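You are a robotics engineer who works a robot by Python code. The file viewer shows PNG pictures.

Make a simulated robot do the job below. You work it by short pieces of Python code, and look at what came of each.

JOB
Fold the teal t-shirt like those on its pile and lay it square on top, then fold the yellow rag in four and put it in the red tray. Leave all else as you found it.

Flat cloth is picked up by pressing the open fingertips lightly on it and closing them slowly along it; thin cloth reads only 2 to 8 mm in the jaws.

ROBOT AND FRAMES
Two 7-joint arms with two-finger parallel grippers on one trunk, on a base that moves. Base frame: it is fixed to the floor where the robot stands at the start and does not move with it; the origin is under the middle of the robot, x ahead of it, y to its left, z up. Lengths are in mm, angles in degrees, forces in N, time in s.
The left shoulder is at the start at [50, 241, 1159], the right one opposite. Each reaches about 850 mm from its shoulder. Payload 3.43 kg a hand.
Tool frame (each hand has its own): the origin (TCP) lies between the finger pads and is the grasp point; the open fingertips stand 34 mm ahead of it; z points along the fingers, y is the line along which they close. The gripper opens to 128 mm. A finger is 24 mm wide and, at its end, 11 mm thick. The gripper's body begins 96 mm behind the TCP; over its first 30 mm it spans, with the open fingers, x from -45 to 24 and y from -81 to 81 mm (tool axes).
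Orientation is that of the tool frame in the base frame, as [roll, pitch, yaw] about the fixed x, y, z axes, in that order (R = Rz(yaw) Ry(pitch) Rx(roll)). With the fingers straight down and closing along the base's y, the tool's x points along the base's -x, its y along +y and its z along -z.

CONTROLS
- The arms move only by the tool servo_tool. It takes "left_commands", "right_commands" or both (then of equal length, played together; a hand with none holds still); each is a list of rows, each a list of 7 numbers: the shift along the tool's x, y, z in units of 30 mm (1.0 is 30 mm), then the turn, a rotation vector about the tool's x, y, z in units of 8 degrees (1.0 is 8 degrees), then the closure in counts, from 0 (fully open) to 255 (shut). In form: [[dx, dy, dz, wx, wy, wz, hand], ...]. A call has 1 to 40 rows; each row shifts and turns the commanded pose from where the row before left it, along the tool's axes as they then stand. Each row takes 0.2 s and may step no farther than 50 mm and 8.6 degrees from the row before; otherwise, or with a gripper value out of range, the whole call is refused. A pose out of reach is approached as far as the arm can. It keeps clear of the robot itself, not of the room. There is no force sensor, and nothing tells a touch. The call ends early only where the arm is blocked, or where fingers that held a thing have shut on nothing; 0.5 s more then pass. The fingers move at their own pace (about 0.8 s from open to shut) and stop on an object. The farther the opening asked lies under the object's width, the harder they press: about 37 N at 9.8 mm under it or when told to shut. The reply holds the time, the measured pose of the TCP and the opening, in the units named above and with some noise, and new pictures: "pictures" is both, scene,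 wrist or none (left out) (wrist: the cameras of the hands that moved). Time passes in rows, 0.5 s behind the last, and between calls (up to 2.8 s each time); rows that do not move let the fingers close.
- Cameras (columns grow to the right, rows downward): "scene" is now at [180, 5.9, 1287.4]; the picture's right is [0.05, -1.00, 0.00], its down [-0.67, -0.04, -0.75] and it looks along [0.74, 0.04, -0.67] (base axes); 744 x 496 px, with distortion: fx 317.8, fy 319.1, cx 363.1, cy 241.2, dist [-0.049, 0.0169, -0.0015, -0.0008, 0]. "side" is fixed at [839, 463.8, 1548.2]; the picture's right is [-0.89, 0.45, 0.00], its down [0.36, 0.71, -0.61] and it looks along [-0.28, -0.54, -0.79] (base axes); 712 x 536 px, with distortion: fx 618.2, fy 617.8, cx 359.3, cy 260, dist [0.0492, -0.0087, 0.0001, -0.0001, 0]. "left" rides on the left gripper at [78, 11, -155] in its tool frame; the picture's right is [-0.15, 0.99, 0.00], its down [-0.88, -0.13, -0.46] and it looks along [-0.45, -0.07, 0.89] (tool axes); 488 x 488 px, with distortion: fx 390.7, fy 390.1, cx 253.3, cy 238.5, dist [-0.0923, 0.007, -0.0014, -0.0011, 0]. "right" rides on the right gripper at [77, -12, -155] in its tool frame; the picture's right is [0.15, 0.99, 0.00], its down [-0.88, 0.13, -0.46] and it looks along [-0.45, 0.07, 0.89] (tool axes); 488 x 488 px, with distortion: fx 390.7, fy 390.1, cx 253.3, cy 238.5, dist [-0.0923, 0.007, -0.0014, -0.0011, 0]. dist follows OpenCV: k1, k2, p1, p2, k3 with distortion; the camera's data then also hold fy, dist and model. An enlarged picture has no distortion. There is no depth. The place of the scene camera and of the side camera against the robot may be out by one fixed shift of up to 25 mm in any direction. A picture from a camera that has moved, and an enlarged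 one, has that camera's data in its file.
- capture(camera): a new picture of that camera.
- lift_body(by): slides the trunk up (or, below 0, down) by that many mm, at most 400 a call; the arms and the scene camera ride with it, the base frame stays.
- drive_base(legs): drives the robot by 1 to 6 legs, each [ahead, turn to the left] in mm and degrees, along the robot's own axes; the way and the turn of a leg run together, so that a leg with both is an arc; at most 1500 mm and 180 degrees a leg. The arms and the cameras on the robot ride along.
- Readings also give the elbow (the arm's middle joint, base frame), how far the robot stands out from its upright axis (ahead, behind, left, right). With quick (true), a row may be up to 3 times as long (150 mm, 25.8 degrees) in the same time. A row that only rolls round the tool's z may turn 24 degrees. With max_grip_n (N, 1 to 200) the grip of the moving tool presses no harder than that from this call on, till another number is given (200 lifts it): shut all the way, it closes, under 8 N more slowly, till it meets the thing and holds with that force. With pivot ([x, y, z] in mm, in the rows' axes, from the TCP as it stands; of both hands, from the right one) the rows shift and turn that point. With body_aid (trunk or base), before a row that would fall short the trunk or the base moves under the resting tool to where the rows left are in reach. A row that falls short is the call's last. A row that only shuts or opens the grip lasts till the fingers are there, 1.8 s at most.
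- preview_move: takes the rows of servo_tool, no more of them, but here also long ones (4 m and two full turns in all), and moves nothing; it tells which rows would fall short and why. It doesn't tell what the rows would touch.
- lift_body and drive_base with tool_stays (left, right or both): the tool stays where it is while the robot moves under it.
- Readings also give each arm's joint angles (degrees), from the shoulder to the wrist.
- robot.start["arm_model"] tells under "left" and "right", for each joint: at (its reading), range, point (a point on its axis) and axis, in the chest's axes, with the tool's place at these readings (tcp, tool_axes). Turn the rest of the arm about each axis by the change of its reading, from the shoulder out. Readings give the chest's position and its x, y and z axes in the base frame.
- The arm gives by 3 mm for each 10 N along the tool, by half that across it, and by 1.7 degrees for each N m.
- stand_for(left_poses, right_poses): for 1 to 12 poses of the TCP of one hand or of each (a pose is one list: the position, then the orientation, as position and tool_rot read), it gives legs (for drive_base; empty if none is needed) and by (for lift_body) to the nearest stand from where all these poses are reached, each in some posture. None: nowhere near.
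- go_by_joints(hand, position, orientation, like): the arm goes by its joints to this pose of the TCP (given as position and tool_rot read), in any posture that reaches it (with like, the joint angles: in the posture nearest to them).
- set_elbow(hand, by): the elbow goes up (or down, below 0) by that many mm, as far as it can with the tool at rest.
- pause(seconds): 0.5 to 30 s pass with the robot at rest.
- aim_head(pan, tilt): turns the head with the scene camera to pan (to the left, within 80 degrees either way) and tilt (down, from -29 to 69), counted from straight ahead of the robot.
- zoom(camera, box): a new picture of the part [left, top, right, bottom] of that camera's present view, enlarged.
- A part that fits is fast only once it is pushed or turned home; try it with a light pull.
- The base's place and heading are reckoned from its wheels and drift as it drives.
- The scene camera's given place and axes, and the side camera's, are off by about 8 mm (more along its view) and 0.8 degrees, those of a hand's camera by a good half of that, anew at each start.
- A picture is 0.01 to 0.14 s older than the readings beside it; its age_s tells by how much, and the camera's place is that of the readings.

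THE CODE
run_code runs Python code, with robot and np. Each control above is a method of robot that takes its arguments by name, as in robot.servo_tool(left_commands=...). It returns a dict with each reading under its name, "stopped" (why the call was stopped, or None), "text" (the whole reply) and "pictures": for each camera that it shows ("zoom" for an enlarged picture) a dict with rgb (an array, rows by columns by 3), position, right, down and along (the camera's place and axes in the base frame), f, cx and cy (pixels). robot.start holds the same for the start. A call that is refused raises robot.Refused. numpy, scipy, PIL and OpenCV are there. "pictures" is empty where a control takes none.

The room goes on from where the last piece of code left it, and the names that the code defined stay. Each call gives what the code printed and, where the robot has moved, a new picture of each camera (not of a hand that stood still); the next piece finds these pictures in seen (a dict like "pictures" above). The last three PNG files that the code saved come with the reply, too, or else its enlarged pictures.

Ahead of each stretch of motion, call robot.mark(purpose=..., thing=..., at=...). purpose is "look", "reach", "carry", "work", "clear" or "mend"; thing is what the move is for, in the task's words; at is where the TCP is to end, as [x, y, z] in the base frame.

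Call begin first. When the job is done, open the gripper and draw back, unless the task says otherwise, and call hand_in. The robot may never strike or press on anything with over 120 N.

Request:
begin()

```text
The code runs in /workdir/runs/start0.
time: 0.0
left_position: [368.1, 243.0, 1006.6]
left_tool_rot: [-179.8, 0.1, -179.8]
left_gripper_width: 128.0
left_joint angles: [96.9, 59.8, -80.9, 122.5, -78.8, 100.6, -115.8]
left_elbow: [221.0, 499.0, 1183.0]
right_position: [417.0, -141.4, 1032.1]
right_tool_rot: [180.0, 0.0, 180.0]
right_gripper_width: 128.0
right_joint angles: [103.7, 37.6, -86.5, 106.8, -76.0, 98.1, -109.4]
right_elbow: [300.0, -414.0, 1221.0]
trunk travel left (down, up): [-330.0, 71.0]
robot x, y, heading: [2.9, -1.6, -0.1]
stands out: [460.0, 280.0, 560.0, 470.0]
chest position: [0.0, -0.0, 1158.7]
chest axes: [[1.0, 0.0, 0.0], [0.0, 1.0, 0.0], [0.0, 0.0, 1.0]]
head pan, tilt: [3.1, 41.8]
at 0 s; pictures: scene, right, left, side
```

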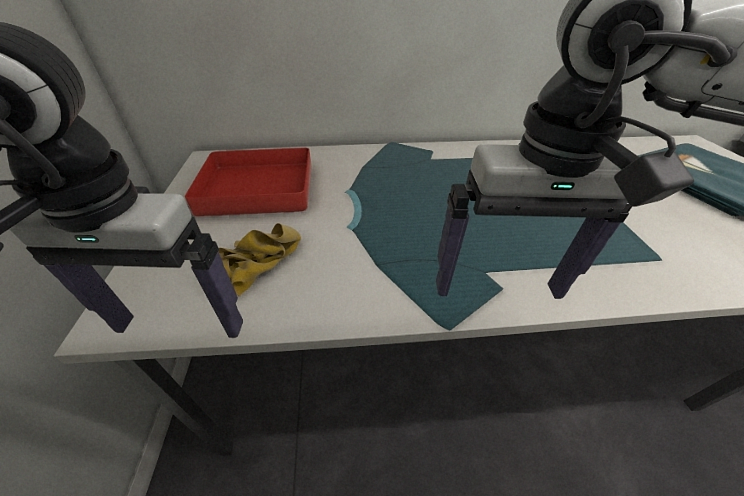

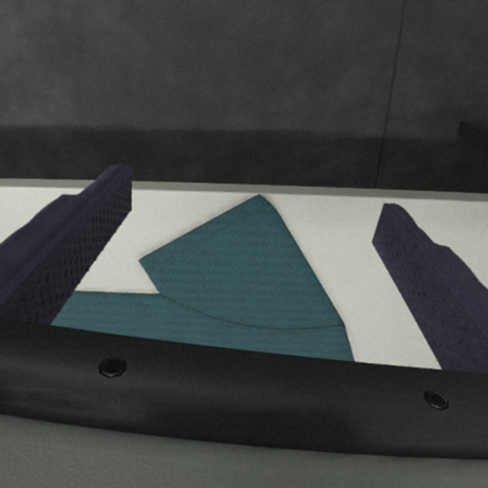

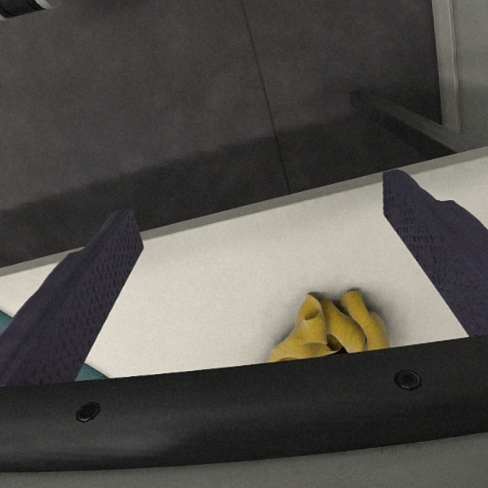

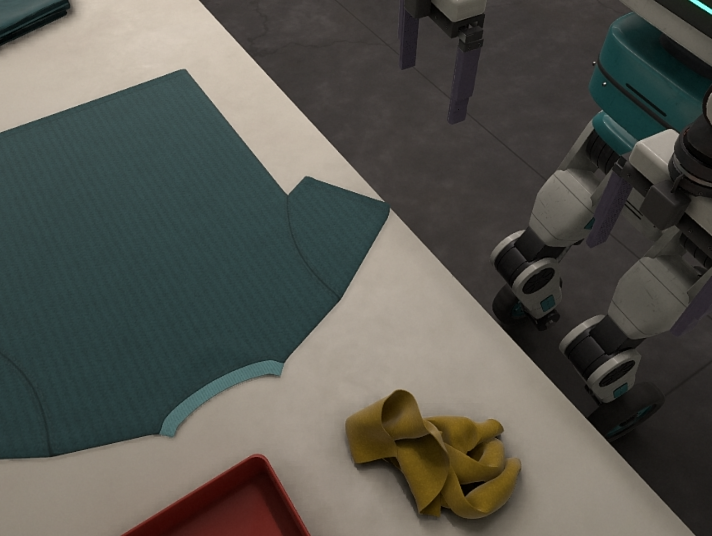

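```python
import numpy as np, cv2, json
from PIL import Image
print(robot.start.keys())
for k,v in robot.start['pictures'].items():
    print(k,{a:(b if a!='rgb' else b.shape) for a,b in v.items()})
print(robot.start['arm_model'])
z=robot.zoom(camera='scene',box=[620,110,744,240])
Image.fromarray(z['pictures']['zoom']['rgb']).save('z1.png')
z2=robot.zoom(camera='side',box=[0,0,160,120])
Image.fromarray(z2['pictures']['zoom']['rgb']).save('z2.png')
print({a:(b if a!='rgb' else b.shape) for a,b in z2['pictures']['zoom'].items()})
print(z2['text'])
```

```text
dict_keys(['stopped', 'text', 'time', 'left_position', 'left_tool_rot', 'left_gripper_width', 'left_joint angles', 'left_elbow', 'right_position', 'right_tool_rot', 'right_gripper_width', 'right_joint angles', 'right_elbow', 'trunk travel left (down, up)', 'robot x, y, heading', 'stands out', 'chest position', 'chest axes', 'head pan, tilt', 'pictures', 'arm_model'])
scene {'position': array([ 180. ,    5.9, 1287.4]), 'right': array([ 0.0537, -0.9986,  0.    ]), 'down': array([-0.6659, -0.0358, -0.7452]), 'along': array([ 0.7441,  0.04  , -0.6668]), 'f': 317.8, 'cx': 363.1, 'cy': 241.2, 'fy': 319.1, 'dist': array([-0.049 ,  0.0169, -0.0015, -0.0008,  0.    ]), 'model': 'radial', 'age_s': 0.069, 'rgb': (496, 744, 3)}
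right {'position': array([ 339.8, -152. , 1187.1]), 'right': array([-0.1452,  0.9894,  0.0013]), 'down': array([0.8816, 0.1288, 0.454 ]), 'along': array([ 0.449 ,  0.0671, -0.891 ]), 'f': 390.7, 'cx': 253.3, 'cy': 238.5, 'fy': 390.1, 'dist': array([-0.0923,  0.007 , -0.0014, -0.0011,  0.    ]), 'model': 'radial', 'age_s': 0.085, 'rgb': (488, 488, 3)}
left {'position': array([ 290.2,  254.7, 1162.1]), 'right': array([ 0.1432,  0.9897, -0.0018]), 'down': array([ 0.8809, -0.1266,  0.4561]), 'along': array([ 0.4511, -0.0669, -0.8899]), 'f': 390.7, 'cx': 253.3, 'cy': 238.5, 'fy': 390.1, 'dist': array([-0.0923,  0.007 , -0.0014, -0.0011,  0.    ]), 'model': 'radial', 'age_s': 0.075, 'rgb': (488, 488, 3)}
side {'position': array([ 839. ,  463.8, 1548.2]), 'right': array([-0.8913,  0.4533,  0.    ]), 'down': array([ 0.3602,  0.7082, -0.6071]), 'along': array([-0.2752, -0.5412, -0.7946]), 'f': 618.2, 'cx': 359.3, 'cy': 260.0, 'fy': 617.8, 'dist': array([ 0.0492, -0.0087,  0.0001, -0.0001,  0.    ]), 'model': 'radial', 'age_s': 0.072, 'rgb': (536, 712, 3)}
{'left': {'at': [96.92, 59.84, -80.88, 122.51, -78.81, 100.6, -115.77], 'range': [[-66.0, 170.0], [-23.0, 147.0], [-147.0, 147.0], [2.0, 144.0], [-164.0, 164.0], [-115.0, 115.0], [-172.0, 172.0]], 'point': [[50.0, 176.7, 0.0], [50.0, 241.1, 0.0], [96.4, 321.6, 5.6], [221.2, 499.3, 24.0], [279.8, 423.7, 45.7], [367.7, 243.6, 83.9], [367.8, 243.5, 28.9]], 'axis': [[0.0, -1.0, 0.0], [-0.1205, 0.0, 0.9927], [-0.4988, -0.8646, -0.0605], [0.2551, -0.0797, -0.9636], [-0.4306, 0.883, -0.187], [0.8988, 0.4383, 0.0003], [-0.0016, 0.0026, 1.0]], 'slides': [False, False, False, False, False, False, False], 'tcp': [368.0, 243.0, -152.1], 'tool_axes': [[-1.0, -0.004, -0.0016], [-0.004, 1.0, -0.0026], [0.0016, -0.0026, -1.0]]}, 'right': {'at':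 [103.73, 37.59, -86.5, 106.81, -76.0, 98.09, -109.42], 'range': [[-66.0, 170.0], [-23.0, 147.0], [-147.0, 147.0], [2.0, 144.0], [-164.0, 164.0], [-115.0, 115.0], [-172.0, 172.0]], 'point': [[50.0, -176.8, 0.0], [50.0, -241.2, 0.0], [121.6, -297.9, 17.5], [300.2, -414.4, 62.4], [349.9, -331.9, 80.7], [417.1, -141.5, 109.4], [417.1, -141.5, 54.4]], 'axis': [[0.0, -1.0, 0.0], [0.2374, 0.0, -0.9714], [0.7697, -0.61, 0.1881], [-0.2731, -0.0484, 0.9608], [0.3296, 0.9336, 0.1407], [-0.943, 0.3329, 0.0006], [-0.0005, 0.0002, -1.0]], 'slides': [False, False, False, False, False, False, False], 'tcp': [417.0, -141.4, -126.6], 'tool_axes': [[-1.0, 0.0003, 0.0005], [0.0003, 1.0, 0.0002], [-0.0005, 0.0002, -1.0]]}}
{'position': array([ 839. ,  463.8, 1548.2]), 'right': array([-0.8913,  0.4533,  0.    ]), 'down': array([ 0.3602,  0.7082, -0.6071]), 'along': array([-0.2752, -0.5412, -0.7946]), 'f': 2794.9, 'cx': 1598.9, 'cy': 1161.2, 'age_s': 0.072, 'rgb': (539, 712, 3)}
4.52 times; it has an f, cx and cy of its own
at 0 s; pictures: z1.png, z2.png
```

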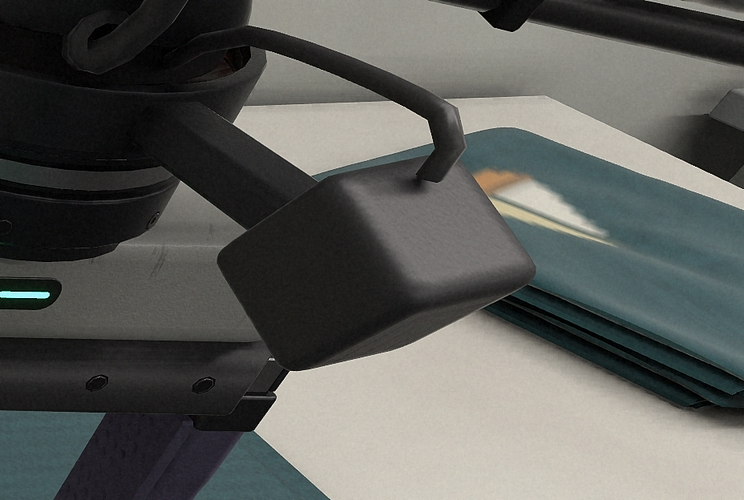

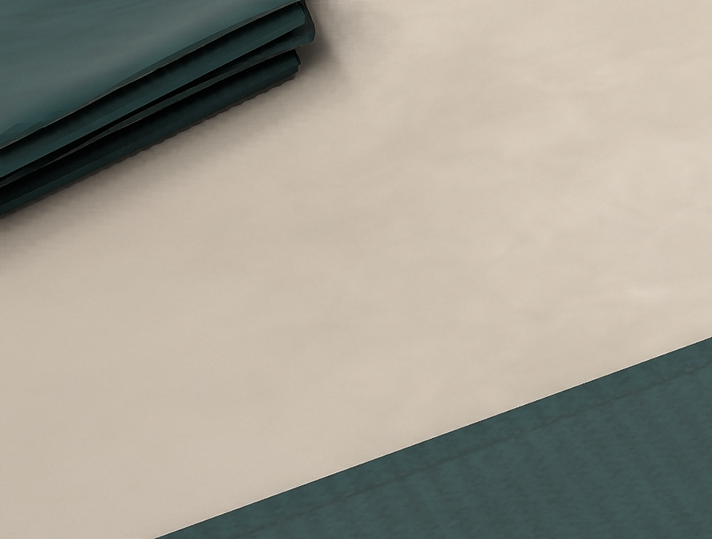

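```python
from scipy.spatial.transform import Rotation as Rot
def ray(c,p):
    K=np.array([[c['f'],0,c['cx']],[0,c.get('fy',c['f']),c['cy']],[0,0,1.]])
    d=np.array(c.get('dist',np.zeros(5)),float)
    u=cv2.undistortPointsIter(np.array([[p]],float),K,d,None,None,(cv2.TERM_CRITERIA_COUNT|cv2.TERM_CRITERIA_EPS,50,1e-9))[0,0]
    v=u[0]*np.array(c['right'])+u[1]*np.array(c['down'])+np.array(c['along'])
    return np.array(c['position'],float),v/np.linalg.norm(v)
def onz(c,p,z):
    o,v=ray(c,p); return o+v*(z-o[2])/v[2]
def tri(*a):
    A=np.zeros((3,3));b=np.zeros(3);R=[]
    for c,p in a:
        o,v=ray(c,p);M=np.eye(3)-np.outer(v,v);A+=M;b+=M@o;R.append((o,M))
    x=np.linalg.solve(A,b)
    return x.round(1),[round(float(np.linalg.norm(M@(x-o))),1) for o,M in R]
def proj(c,P):
    P=np.atleast_2d(np.array(P,float))-np.array(c['position'])
    X=np.stack([P@np.array(c['right']),P@np.array(c['down']),P@np.array(c['along'])],1)
    x=X[:,0]/X[:,2];y=X[:,1]/X[:,2]
    k1,k2,p1,p2,k3=c.get('dist',np.zeros(5))
    r2=x*x+y*y;k=1+k1*r2+k2*r2*r2+k3*r2**3
    xd=x*k+2*p1*x*y+p2*(r2+2*x*x);yd=y*k+p1*(r2+2*y*y)+2*p2*x*y
    out=np.stack([c['f']*xd+c['cx'],c.get('fy',c['f'])*yd+c['cy']],1)
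    out[(X[:,2]<=0)|(r2>3)]=-1e4
    return out
def ortho(c,z,xr,yr,s=1.0,grid=50,name=None):
    # top view, up = +x, left = +y
    xs=np.arange(xr[1],xr[0],-s);ys=np.arange(yr[1],yr[0],-s)
    X,Y=np.meshgrid(xs,ys,indexing='ij')
    uv=proj(c,np.stack([X.ravel(),Y.ravel(),np.full(X.size,z)],1)).astype(np.float32)
    im=cv2.remap(np.ascontiguousarray(c['rgb']),uv[:,0].reshape(X.shape),uv[:,1].reshape(X.shape),cv2.INTER_CUBIC)
    if grid:
        ov=im.copy()
        for x in range(int(np.ceil(xr[0]/grid))*grid,int(xr[1]),grid):
            r=int((xr[1]-x)/s);cv2.line(ov,(0,r),(im.shape[1],r),(255,255,0),1)
        for y in range(int(np.ceil(yr[0]/grid))*grid,int(yr[1]),grid):
            q=int((yr[1]-y)/s);cv2.line(ov,(q,0),(q,im.shape[0]),(255,255,0),1)
        im=cv2.addWeighted(im,.75,ov,.25,0)
        for x in range(int(np.ceil(xr[0]/grid))*grid,int(xr[1]),grid):
            r=int((xr[1]-x)/s);cv2.putText(im,str(x),(2,r-2),0,.38,(255,60,60),1)
        for y in range(int(np.ceil(yr[0]/grid))*grid,int(yr[1]),grid*(2 if grid/s<40 else 1)):
            q=int((yr[1]-y)/s);cv2.putText(im,str(y),(q+1,12),0,.38,(255,60,60),1)
    if name: Image.fromarray(im).save(name)
    return im
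S0=robot.start['pictures']
sc,sd,rc,lc=S0['scene'],S0['side'],S0['right'],S0['left']
print(tri((sc,(450,329.5)),(sd,(389.5,207)),(rc,(260,194.5))))
print(tri((sc,(503,289)),(sd,(306,177)),(rc,(139,260))))
print(tri((sc,(662,260)),(sd,(185,69))))
print(tri((sc,(348,227)),(sd,(281,376))))
print(tri((sc,(346,193)),(sd,(173,436))))
print(tri((sc,(486,273)),(sd,(288,195)),(rc,(160,293))))
```

```text
(array([ 487.4, -123.9,  803.8]), [9.0, 5.1, 6.0])
(array([ 582.5, -244.7,  806.3]), [6.7, 4.5, 5.3])
(array([ 674.7, -605. ,  817.2]), [3.0, 3.0])
(array([763. ,  77.5, 804.9]), [4.9, 4.9])
(array([911.7,  94.2, 804. ]), [2.5, 2.5])
(array([ 625.4, -220.7,  805. ]), [6.3, 4.1, 4.4])
at 0 s; pictures: none, as the robot has not moved
```

```python
a=ortho(sc,805,(400,1350),(-1300,650),s=1.5,grid=100,name='o1.png')
b=ortho(sd,805,(400,1350),(-1300,650),s=1.5,grid=100,name='o2.png')
```

```text
at 0 s; pictures: o1.png, o2.png
```

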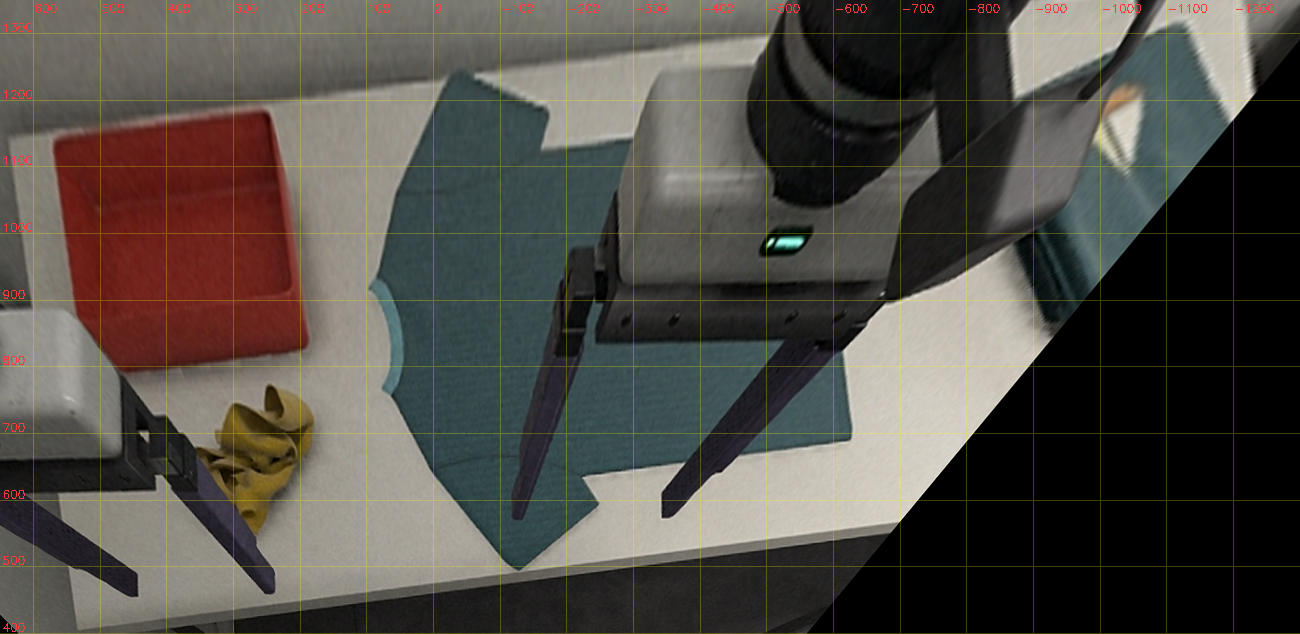

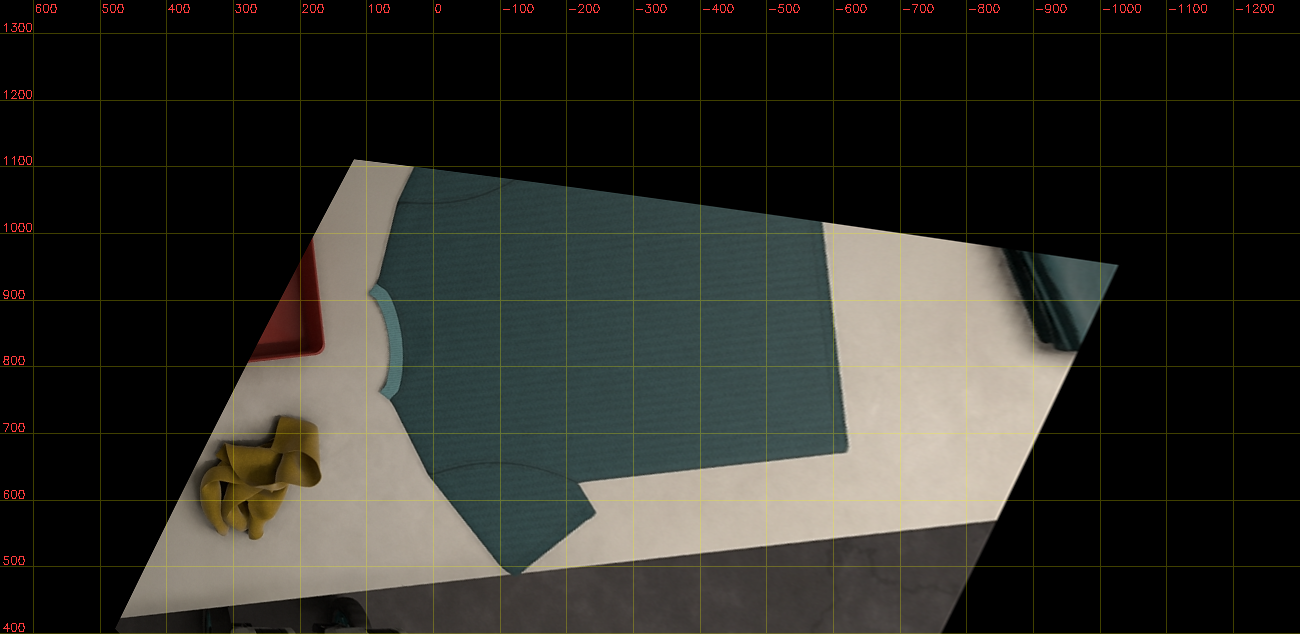

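```python
robot.mark(purpose='look',thing='pile of folded t-shirts',at=[417,-141,1032])
r=robot.aim_head(pan=-45,tilt=28)
print(r['text'])
c=r['pictures']['scene']
print(proj(c,[[1050,-1000,850]]))
```

```text
time: 1.6
left_position: [368.1, 243.0, 1006.6]
left_tool_rot: [-179.8, 0.1, -179.8]
left_gripper_width: 128.0
left_joint angles: [96.9, 59.8, -80.9, 122.5, -78.8, 100.6, -115.8]
left_elbow: [221.0, 499.0, 1183.0]
right_position: [417.0, -141.4, 1032.1]
right_tool_rot: [180.0, 0.0, 180.0]
right_gripper_width: 128.0
right_joint angles: [103.7, 37.6, -86.5, 106.8, -76.0, 98.1, -109.4]
right_elbow: [300.0, -414.0, 1221.0]
trunk travel left (down, up): [-330.0, 71.0]
robot x, y, heading: [2.9, -1.6, -0.1]
stands out: [460.0, 280.0, 560.0, 470.0]
chest position: [0.0, -0.0, 1158.7]
chest axes: [[1.0, 0.0, 0.0], [0.0, 1.0, 0.0], [0.0, 0.0, 1.0]]
head pan, tilt: [-45.1, 27.9]
[[366.11518637 196.92492849]]
at 2 s; pictures: scene, side
```

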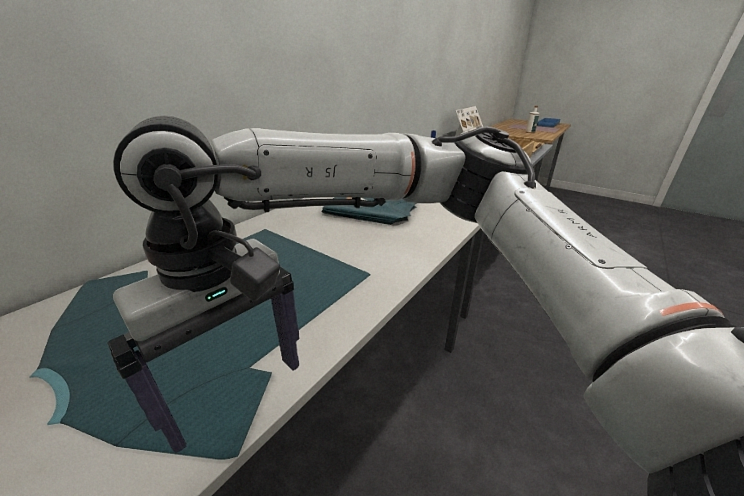

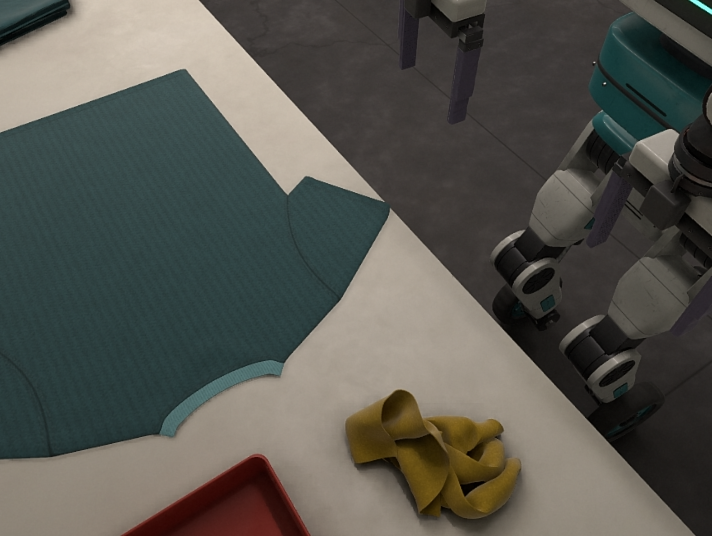

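```python
z=robot.zoom(camera='scene',box=[305,165,429,248])
Image.fromarray(z['pictures']['zoom']['rgb']).save('z1.png'); ZP1=z['pictures']['zoom']
z=robot.zoom(camera='scene',box=[420,85,580,190])
Image.fromarray(z['pictures']['zoom']['rgb']).save('z2.png')
z=robot.zoom(camera='side',box=[440,0,712,460])
Image.fromarray(z['pictures']['zoom']['rgb']).save('z3.png')
C1=seen['scene']
```

```text
at 2 s; pictures: z1.png, z2.png, z3.png
```

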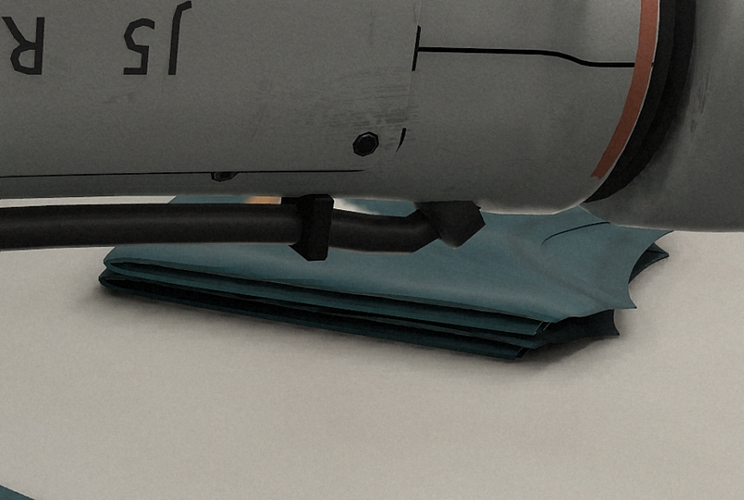

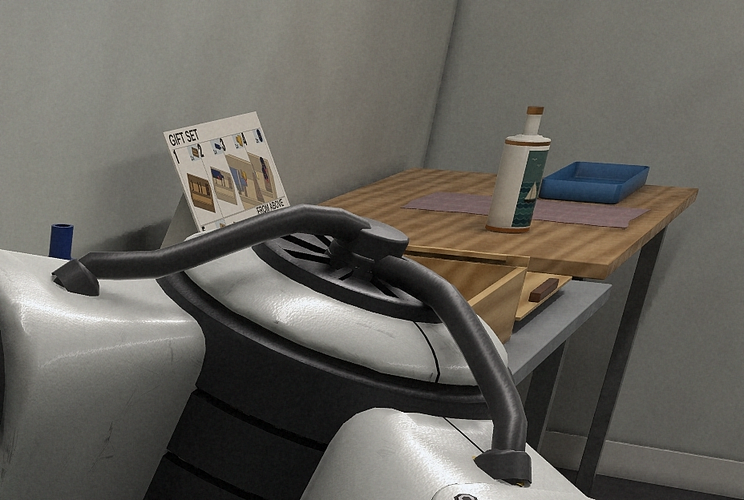

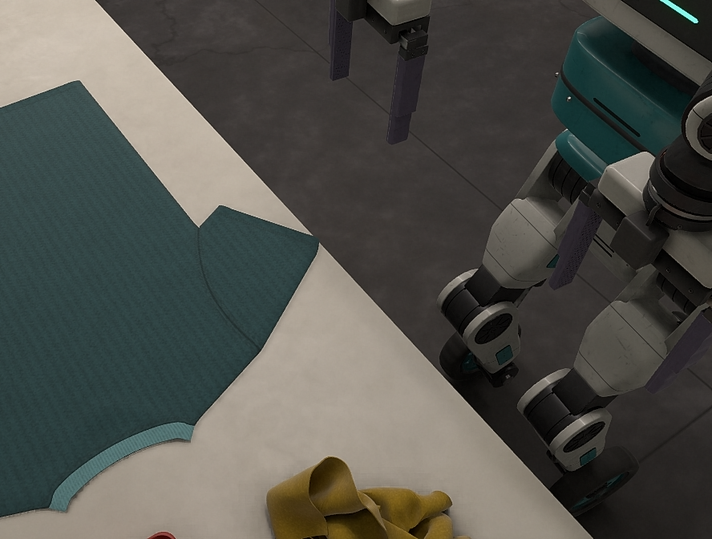

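```python
e1=onz(sd,(201,0),805);e2=onz(sd,(694,535),805);print(e1,e2)
TH=np.degrees(np.arctan2(e1[0]-e2[0],e2[1]-e1[1]));print(TH)
def setframe(th,o):
    global TH,NU,NV,O
    TH=th;NU=np.array([np.cos(np.radians(th)),np.sin(np.radians(th)),0]);NV=np.array([-NU[1],NU[0],0]);O=np.array(o,float)
setframe(TH,[e1[0]+(e2[0]-e1[0])*(0-e1[1])/(e2[1]-e1[1]),0,0]);print(O)
def W(u,v,z): return O+u*NU+v*NV+np.array([0,0,z])
def T(p): p=np.array(p,float)-O; return np.array([p@NU,p@NV,p[2]])
for n,p in dict(tip=(389.5,207),slv=(306,177),pit=(288,195),hem=(185,69),sh=(342,297),col1=(281,376),col2=(173,436),sh2=(49,457)).items(): print(n,T(onz(sd,p,805)).round())
# body symmetric features
from scipy.optimize import least_squares
def sym(pr,pl):
    f=lambda q:np.r_[proj(sd,[q[0],-q[1],q[2]])[0]-pr,proj(sd,[q[0],q[1],q[2]])[0]-pl]
    s=least_squares(f,[100,100,400]);return s.x.round(),s.fun.round(1)
print('knee',sym((498,250),(566,340)),sym((541,270),(612,366)),sym((546,301),(619,396)))
for y in (-200,-150,-100,0):
    o,v=ray(sd,(590,85));print(y,(o+v*(y-o[1])/v[1]).round())
def Rt(yaw=0,tilt=0,roll=0):
    # fingers down, closing along v turned by yaw; tilt>0: fingers point toward +u (before yaw); roll about u
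    R0=np.diag([-1.,1,-1])
    return Rot.from_euler('z',TH+yaw,degrees=True).as_matrix()@Rot.from_euler('x',roll,degrees=True).as_matrix()@Rot.from_euler('y',-tilt,degrees=True).as_matrix()@R0
def rpy(R): return Rot.from_matrix(R).as_euler('xyz',degrees=True).round(2).tolist()
def afterlegs(legs,st=(2.9,-1.6,-0.1)):
    x,y,h=st;h=np.radians(h)
    for d,t in legs:
        t=np.radians(t)
        if abs(t)<1e-6:x+=d*np.cos(h);y+=d*np.sin(h)
        else:
            x+=d/t*(np.sin(h+t)-np.sin(h));y+=-d/t*(np.cos(h+t)-np.cos(h));h+=t
    return x,y,np.degrees(h)
for u in (300,380,420,460,500,540):
    r=robot.stand_for(left_poses=[list(W(u,-100,840))+rpy(Rt())],right_poses=[list(W(u,-600,840))+rpy(Rt())])
    print(u,r['text'])
    if r.get('legs') is not None:
        x,y,h=afterlegs(r['legs']);print(T([x,y,0]).round(),h)
```

```text
[ 565.48755421 -840.11657559  805.        ] [424.46625878 469.26983938 805.        ]
6.147077717058702
[475.00675615   0.           0.        ]
tip [   2. -117.  805.]
slv [  80. -250.  805.]
pit [ 126. -230.  805.]
hem [ 130. -635.  805.]
sh [159. -11. 805.]
col1 [293.  52. 805.]
col2 [443.  50. 805.]
sh2 [576.  -8. 805.]
knee (array([226., 116., 537.]), array([-1.9,  1.6,  1.7, -1.4])) (array([ 43., 138., 322.]), array([-3.4,  2.9,  3.1, -2.6])) (array([-51., 154., 104.]), array([-1.9,  1.6,  1.7, -1.5]))
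-200 [  21. -200.  824.]
-150 [  82. -150.  879.]
-100 [ 144. -100.  933.]
0 [ 267.    0. 1042.]
300 legs: [[0.0, -45.0], [424.3, 0.0], [0.0, 45.0]]
by: -100.0
[-204. -282.    0.] -0.10000000000000014
380 legs: [[0.0, -50.2], [585.8, 0.0], [0.0, 50.2]]
by: 0.0
[-146. -439.    0.] -0.10000000000000014
420 legs: [[0.0, -50.2], [585.8, 0.0], [0.0, 50.2]]
by: 0.0
[-146. -439.    0.] -0.10000000000000014
460 legs: None
by: None
500 legs: None
by: None
540 legs: None
by: None
at 2 s; pictures: scene, side
```

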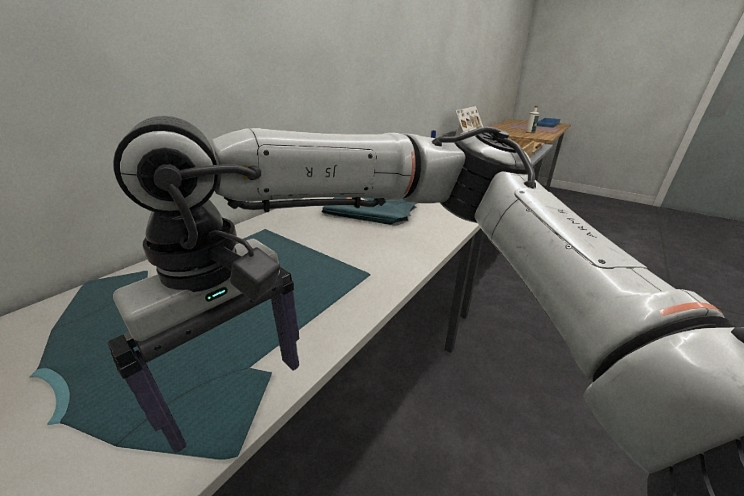

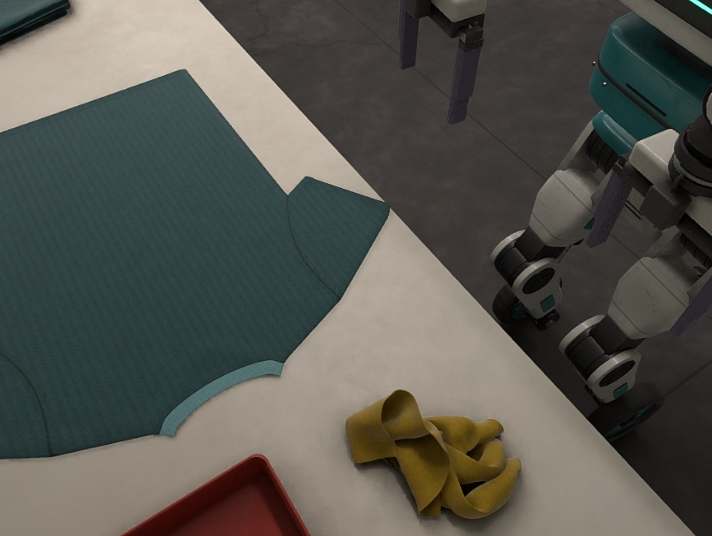

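```python
for n,b in (('z1',[150,330,330,465]),('z2',[270,160,420,272]),('z3',[330,375,540,533])):
    z=robot.zoom(camera='side',box=b)
    Image.fromarray(z['pictures']['zoom']['rgb']).save(n+'.png')
```

```text
at 2 s; pictures: z1.png, z2.png, z3.png
```

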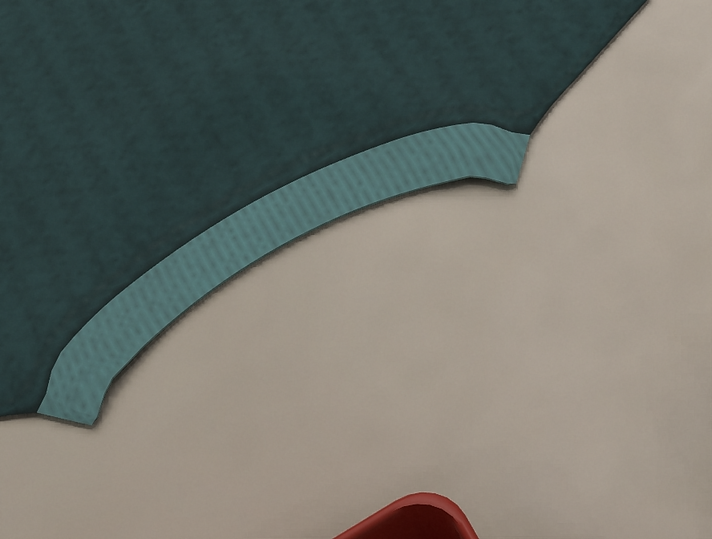

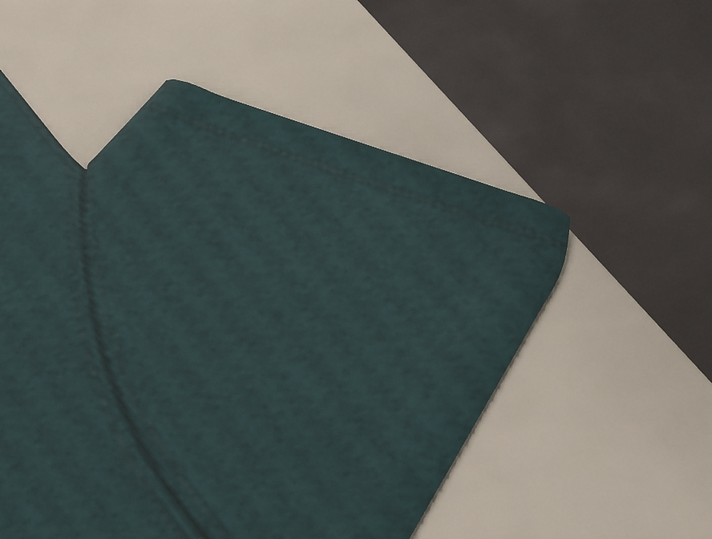

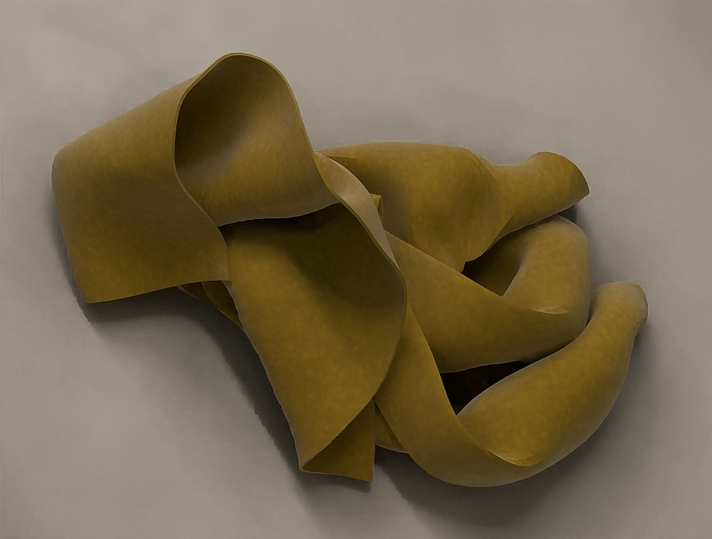

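```python
ST=dict(robot.start)
def upd(r):
    for k,v in r.items():
        if k not in('pictures','text'): ST[k]=v
    return r
def meas(h): return np.array(ST[h+'_position'],float),Rot.from_euler('xyz',ST[h+'_tool_rot'],degrees=True).as_matrix()
def wrap(a): return (a+180)%360-180
tgt=W(-400,-370,0);x,y,h=ST['robot x, y, heading']
a=np.degrees(np.arctan2(tgt[1]-y,tgt[0]-x));d=np.hypot(tgt[1]-y,tgt[0]-x)
robot.mark(purpose='reach',thing='teal t-shirt',at=W(0,-510,1032).tolist())
upd(robot.aim_head(pan=0,tilt=45))
r=upd(robot.drive_base(legs=[[0,float(a-h)],[float(d),0],[0,float(-32-a)]]))
print(r['text'])
C2=r['pictures']['scene']
p=proj(C2,[[1030,-980,850]])[0];print(p)
z=robot.zoom(camera='scene',box=[int(p[0]-90),int(p[1]-60),int(p[0]+90),int(p[1]+60)]);ZP2=z['pictures']['zoom']
Image.fromarray(ZP2['rgb']).save('z1.png')
```

```text
time: 10.9
left_position: [550.8, -407.9, 1006.5]
left_tool_rot: [-179.8, 0.1, 147.7]
left_gripper_width: 128.0
left_joint angles: [96.8, 59.9, -80.8, 122.5, -78.9, 100.6, -115.9]
left_elbow: [565.0, -112.9, 1182.0]
right_position: [384.9, -758.7, 1032.0]
right_tool_rot: [180.0, 0.0, 147.4]
right_gripper_width: 128.0
right_joint angles: [103.7, 37.6, -86.4, 106.8, -76.0, 98.1, -109.4]
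right_elbow: [140.1, -926.0, 1221.0]
trunk travel left (down, up): [-330.0, 71.0]
robot x, y, heading: [111.2, -412.0, -32.6]
stands out: [460.0, 280.0, 560.0, 470.0]
chest position: [109.5, -414.9, 1158.7]
chest axes: [[0.8429, -0.5381, 0.0], [0.5381, 0.8429, 0.0003], [-0.0001, -0.0002, 1.0]]
head pan, tilt: [0.1, 45.1]
[357.1746156 128.4104133]
at 11 s; pictures: scene, right, left, side, z1.png
```

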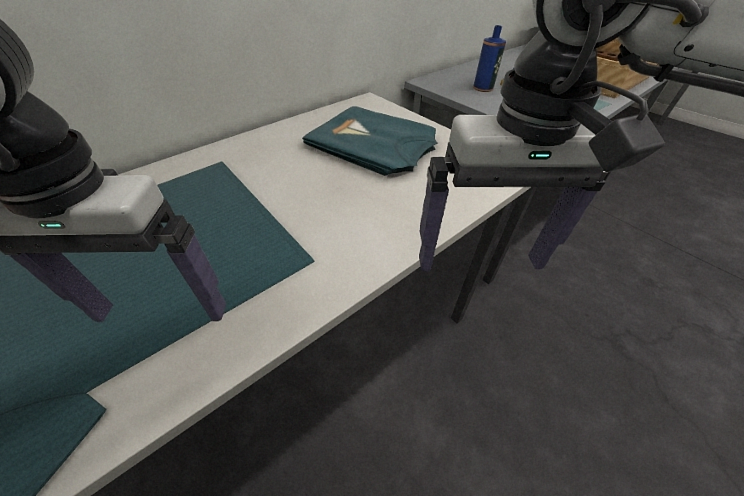

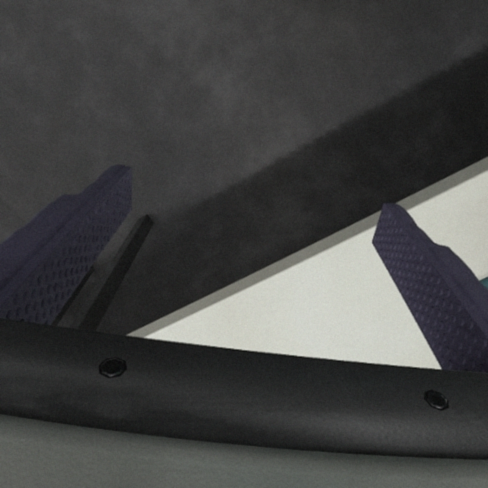

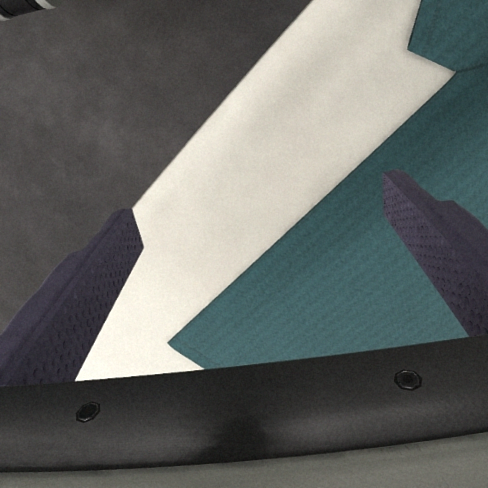

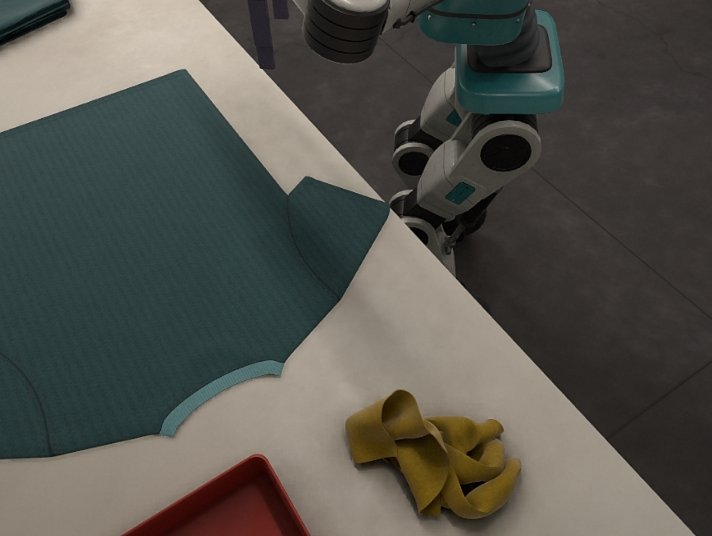

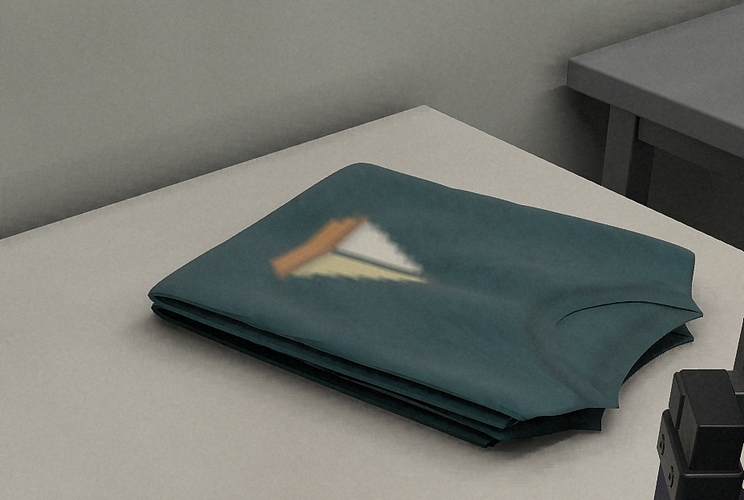

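```python
def orthoT(c,z,ur,vr,s=1.0,grid=50,name=None,gain=1.0):
    us=np.arange(ur[1],ur[0],-s);vs=np.arange(vr[1],vr[0],-s)
    U,V=np.meshgrid(us,vs,indexing='ij')
    P=O+U.ravel()[:,None]*NU+V.ravel()[:,None]*NV+np.array([0,0,z])
    uv=proj(c,P).astype(np.float32)
    im=cv2.remap(np.ascontiguousarray(c['rgb']),uv[:,0].reshape(U.shape),uv[:,1].reshape(U.shape),cv2.INTER_CUBIC)
    im=np.clip(im*float(gain),0,255).astype(np.uint8)
    if grid:
        ov=im.copy()
        gu=range(int(np.ceil(ur[0]/grid))*grid,int(ur[1]),grid);gv=range(int(np.ceil(vr[0]/grid))*grid,int(vr[1]),grid)
        for x in gu: r=int(round((ur[1]-x)/s));cv2.line(ov,(0,r),(im.shape[1],r),(255,255,0),1)
        for y in gv: q=int(round((vr[1]-y)/s));cv2.line(ov,(q,0),(q,im.shape[0]),(255,255,0),1)
        im=cv2.addWeighted(im,.82,ov,.18,0)
        for x in gu: r=int((ur[1]-x)/s);cv2.putText(im,str(x),(2,r-2),0,.38,(255,60,60),1)
        for y in gv: q=int((vr[1]-y)/s);cv2.putText(im,str(y),(q+1,12),0,.38,(255,60,60),1)
    if name: Image.fromarray(im).save(name)
    return im
print('hem corner',T(onz(C2,(314,261),805)).round(),T(onz(seen['left'],(168,345),805)).round(),tri((C2,(314,261)),(seen['left'],(168,345))))
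print('slv',T(onz(C2,(106,409),805)).round(),T(onz(seen['left'],(408,50),805)).round(),tri((C2,(106,409)),(seen['left'],(408,50))))
print('far hem',T(onz(C2,(222,161),805)).round())
print('neck pt',tri((ZP2,(619,408)),(ZP1,(636,308))),tri((ZP2,(601,431)),(ZP1,(619,337))))
for zz in (830,840):
  print(zz,[T(onz(ZP2,p,zz)).round()[:2].tolist() for p in [(148,294),(355,162),(695,252),(702,316),(619,408),(521,420)]])
print('bottom',[T(onz(ZP2,p,807)).round()[:2].tolist() for p in [(152,316),(490,447),(601,431),(693,340)]])
_=orthoT(ZP2,835,(150,750),(-1350,-750),s=0.8,name='o1.png',gain=1.4)
z=robot.zoom(camera='scene',box=[370,135,445,185]);Image.fromarray(np.clip(z['pictures']['zoom']['rgb']*1.8,0,255).astype(np.uint8)).save('z2.png')
```

```text
hem corner [ 119. -669.  805.] [ 126. -667.  805.] (array([ 675.3, -656.2,  795.3]), [1.7, 1.7])
slv [  66. -286.  805.] [  76. -269.  805.] (array([ 589. , -257.2,  775.3]), [6.1, 6.1])
far hem [ 606. -666.  805.]
neck pt (array([  851.2, -1066.9,   795.1]), [8.5, 8.5]) (array([  859.6, -1060.9,   773.2]), [7.9, 7.9])
830 [[533.0, -893.0], [627.0, -1154.0], [330.0, -1255.0], [259.0, -1184.0], [210.0, -1051.0], [239.0, -992.0]]
840 [[515.0, -884.0], [607.0, -1139.0], [316.0, -1238.0], [247.0, -1168.0], [200.0, -1038.0], [228.0, -980.0]]
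bottom [[542.0, -898.0], [254.0, -980.0], [222.0, -1050.0], [266.0, -1187.0]]
at 11 s; pictures: o1.png, z2.png
```

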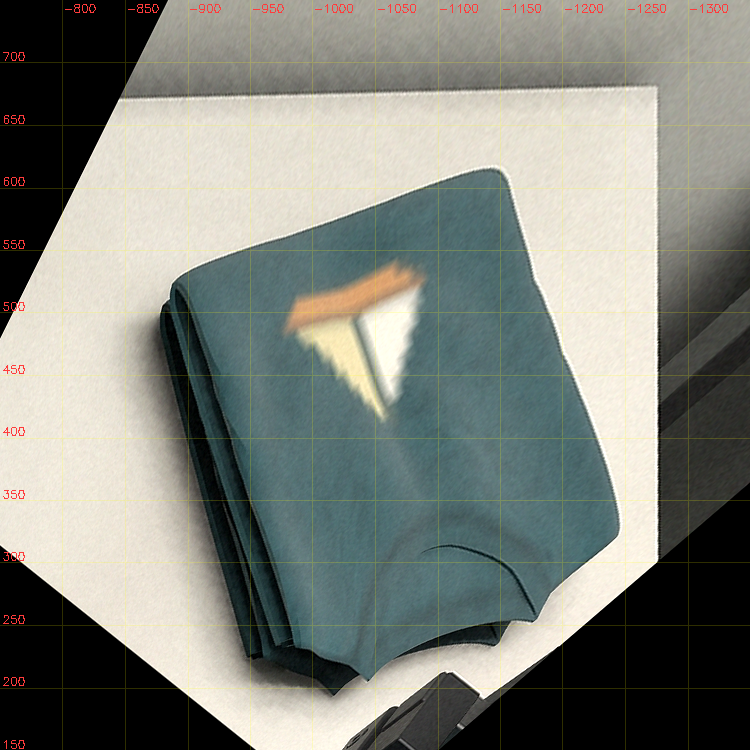

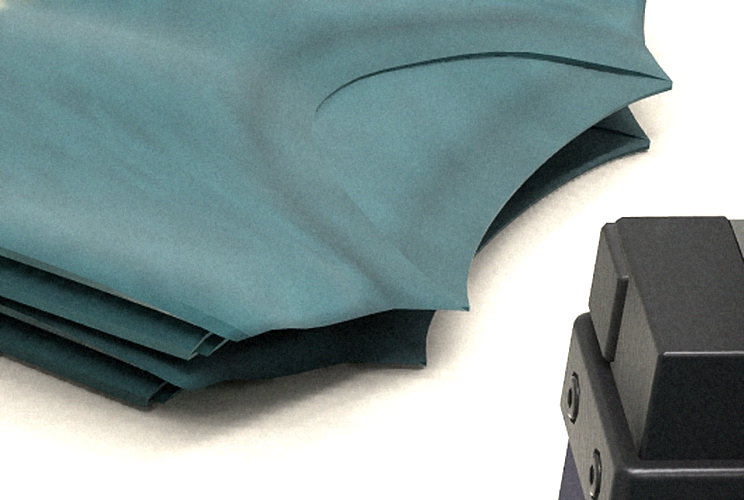

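```python
robot.mark(purpose='reach',thing='teal t-shirt',at=W(20,-510,1032).tolist())
r=upd(robot.drive_base(legs=[[0,float(TH-ST['robot x, y, heading'][2])]]))
print(r['text'])
C3=r['pictures']['scene']
_=orthoT(C3,805,(-100,800),(-1000,300),s=1.2,name='o1.png',gain=1.2)
```

```text
time: 13.3
left_position: [448.5, -131.5, 1006.3]
left_tool_rot: [-179.8, 0.1, -173.4]
left_gripper_width: 128.0
left_joint angles: [96.8, 59.9, -80.8, 122.5, -78.9, 100.6, -115.9]
left_elbow: [273.0, 106.0, 1182.0]
right_position: [540.0, -509.1, 1032.0]
right_tool_rot: [-180.0, 0.0, -173.6]
right_gripper_width: 128.0
right_joint angles: [103.6, 37.7, -86.4, 106.8, -76.1, 98.1, -109.5]
right_elbow: [454.0, -793.0, 1221.0]
trunk travel left (down, up): [-330.0, 71.0]
robot x, y, heading: [111.1, -412.4, 6.5]
stands out: [460.0, 280.0, 560.0, 470.0]
chest position: [109.6, -414.7, 1158.7]
chest axes: [[0.9937, 0.1116, 0.0], [-0.1116, 0.9937, 0.0], [0.0, 0.0, 1.0]]
head pan, tilt: [0.1, 45.1]
at 13 s; pictures: scene, right, left, side, o1.png
```

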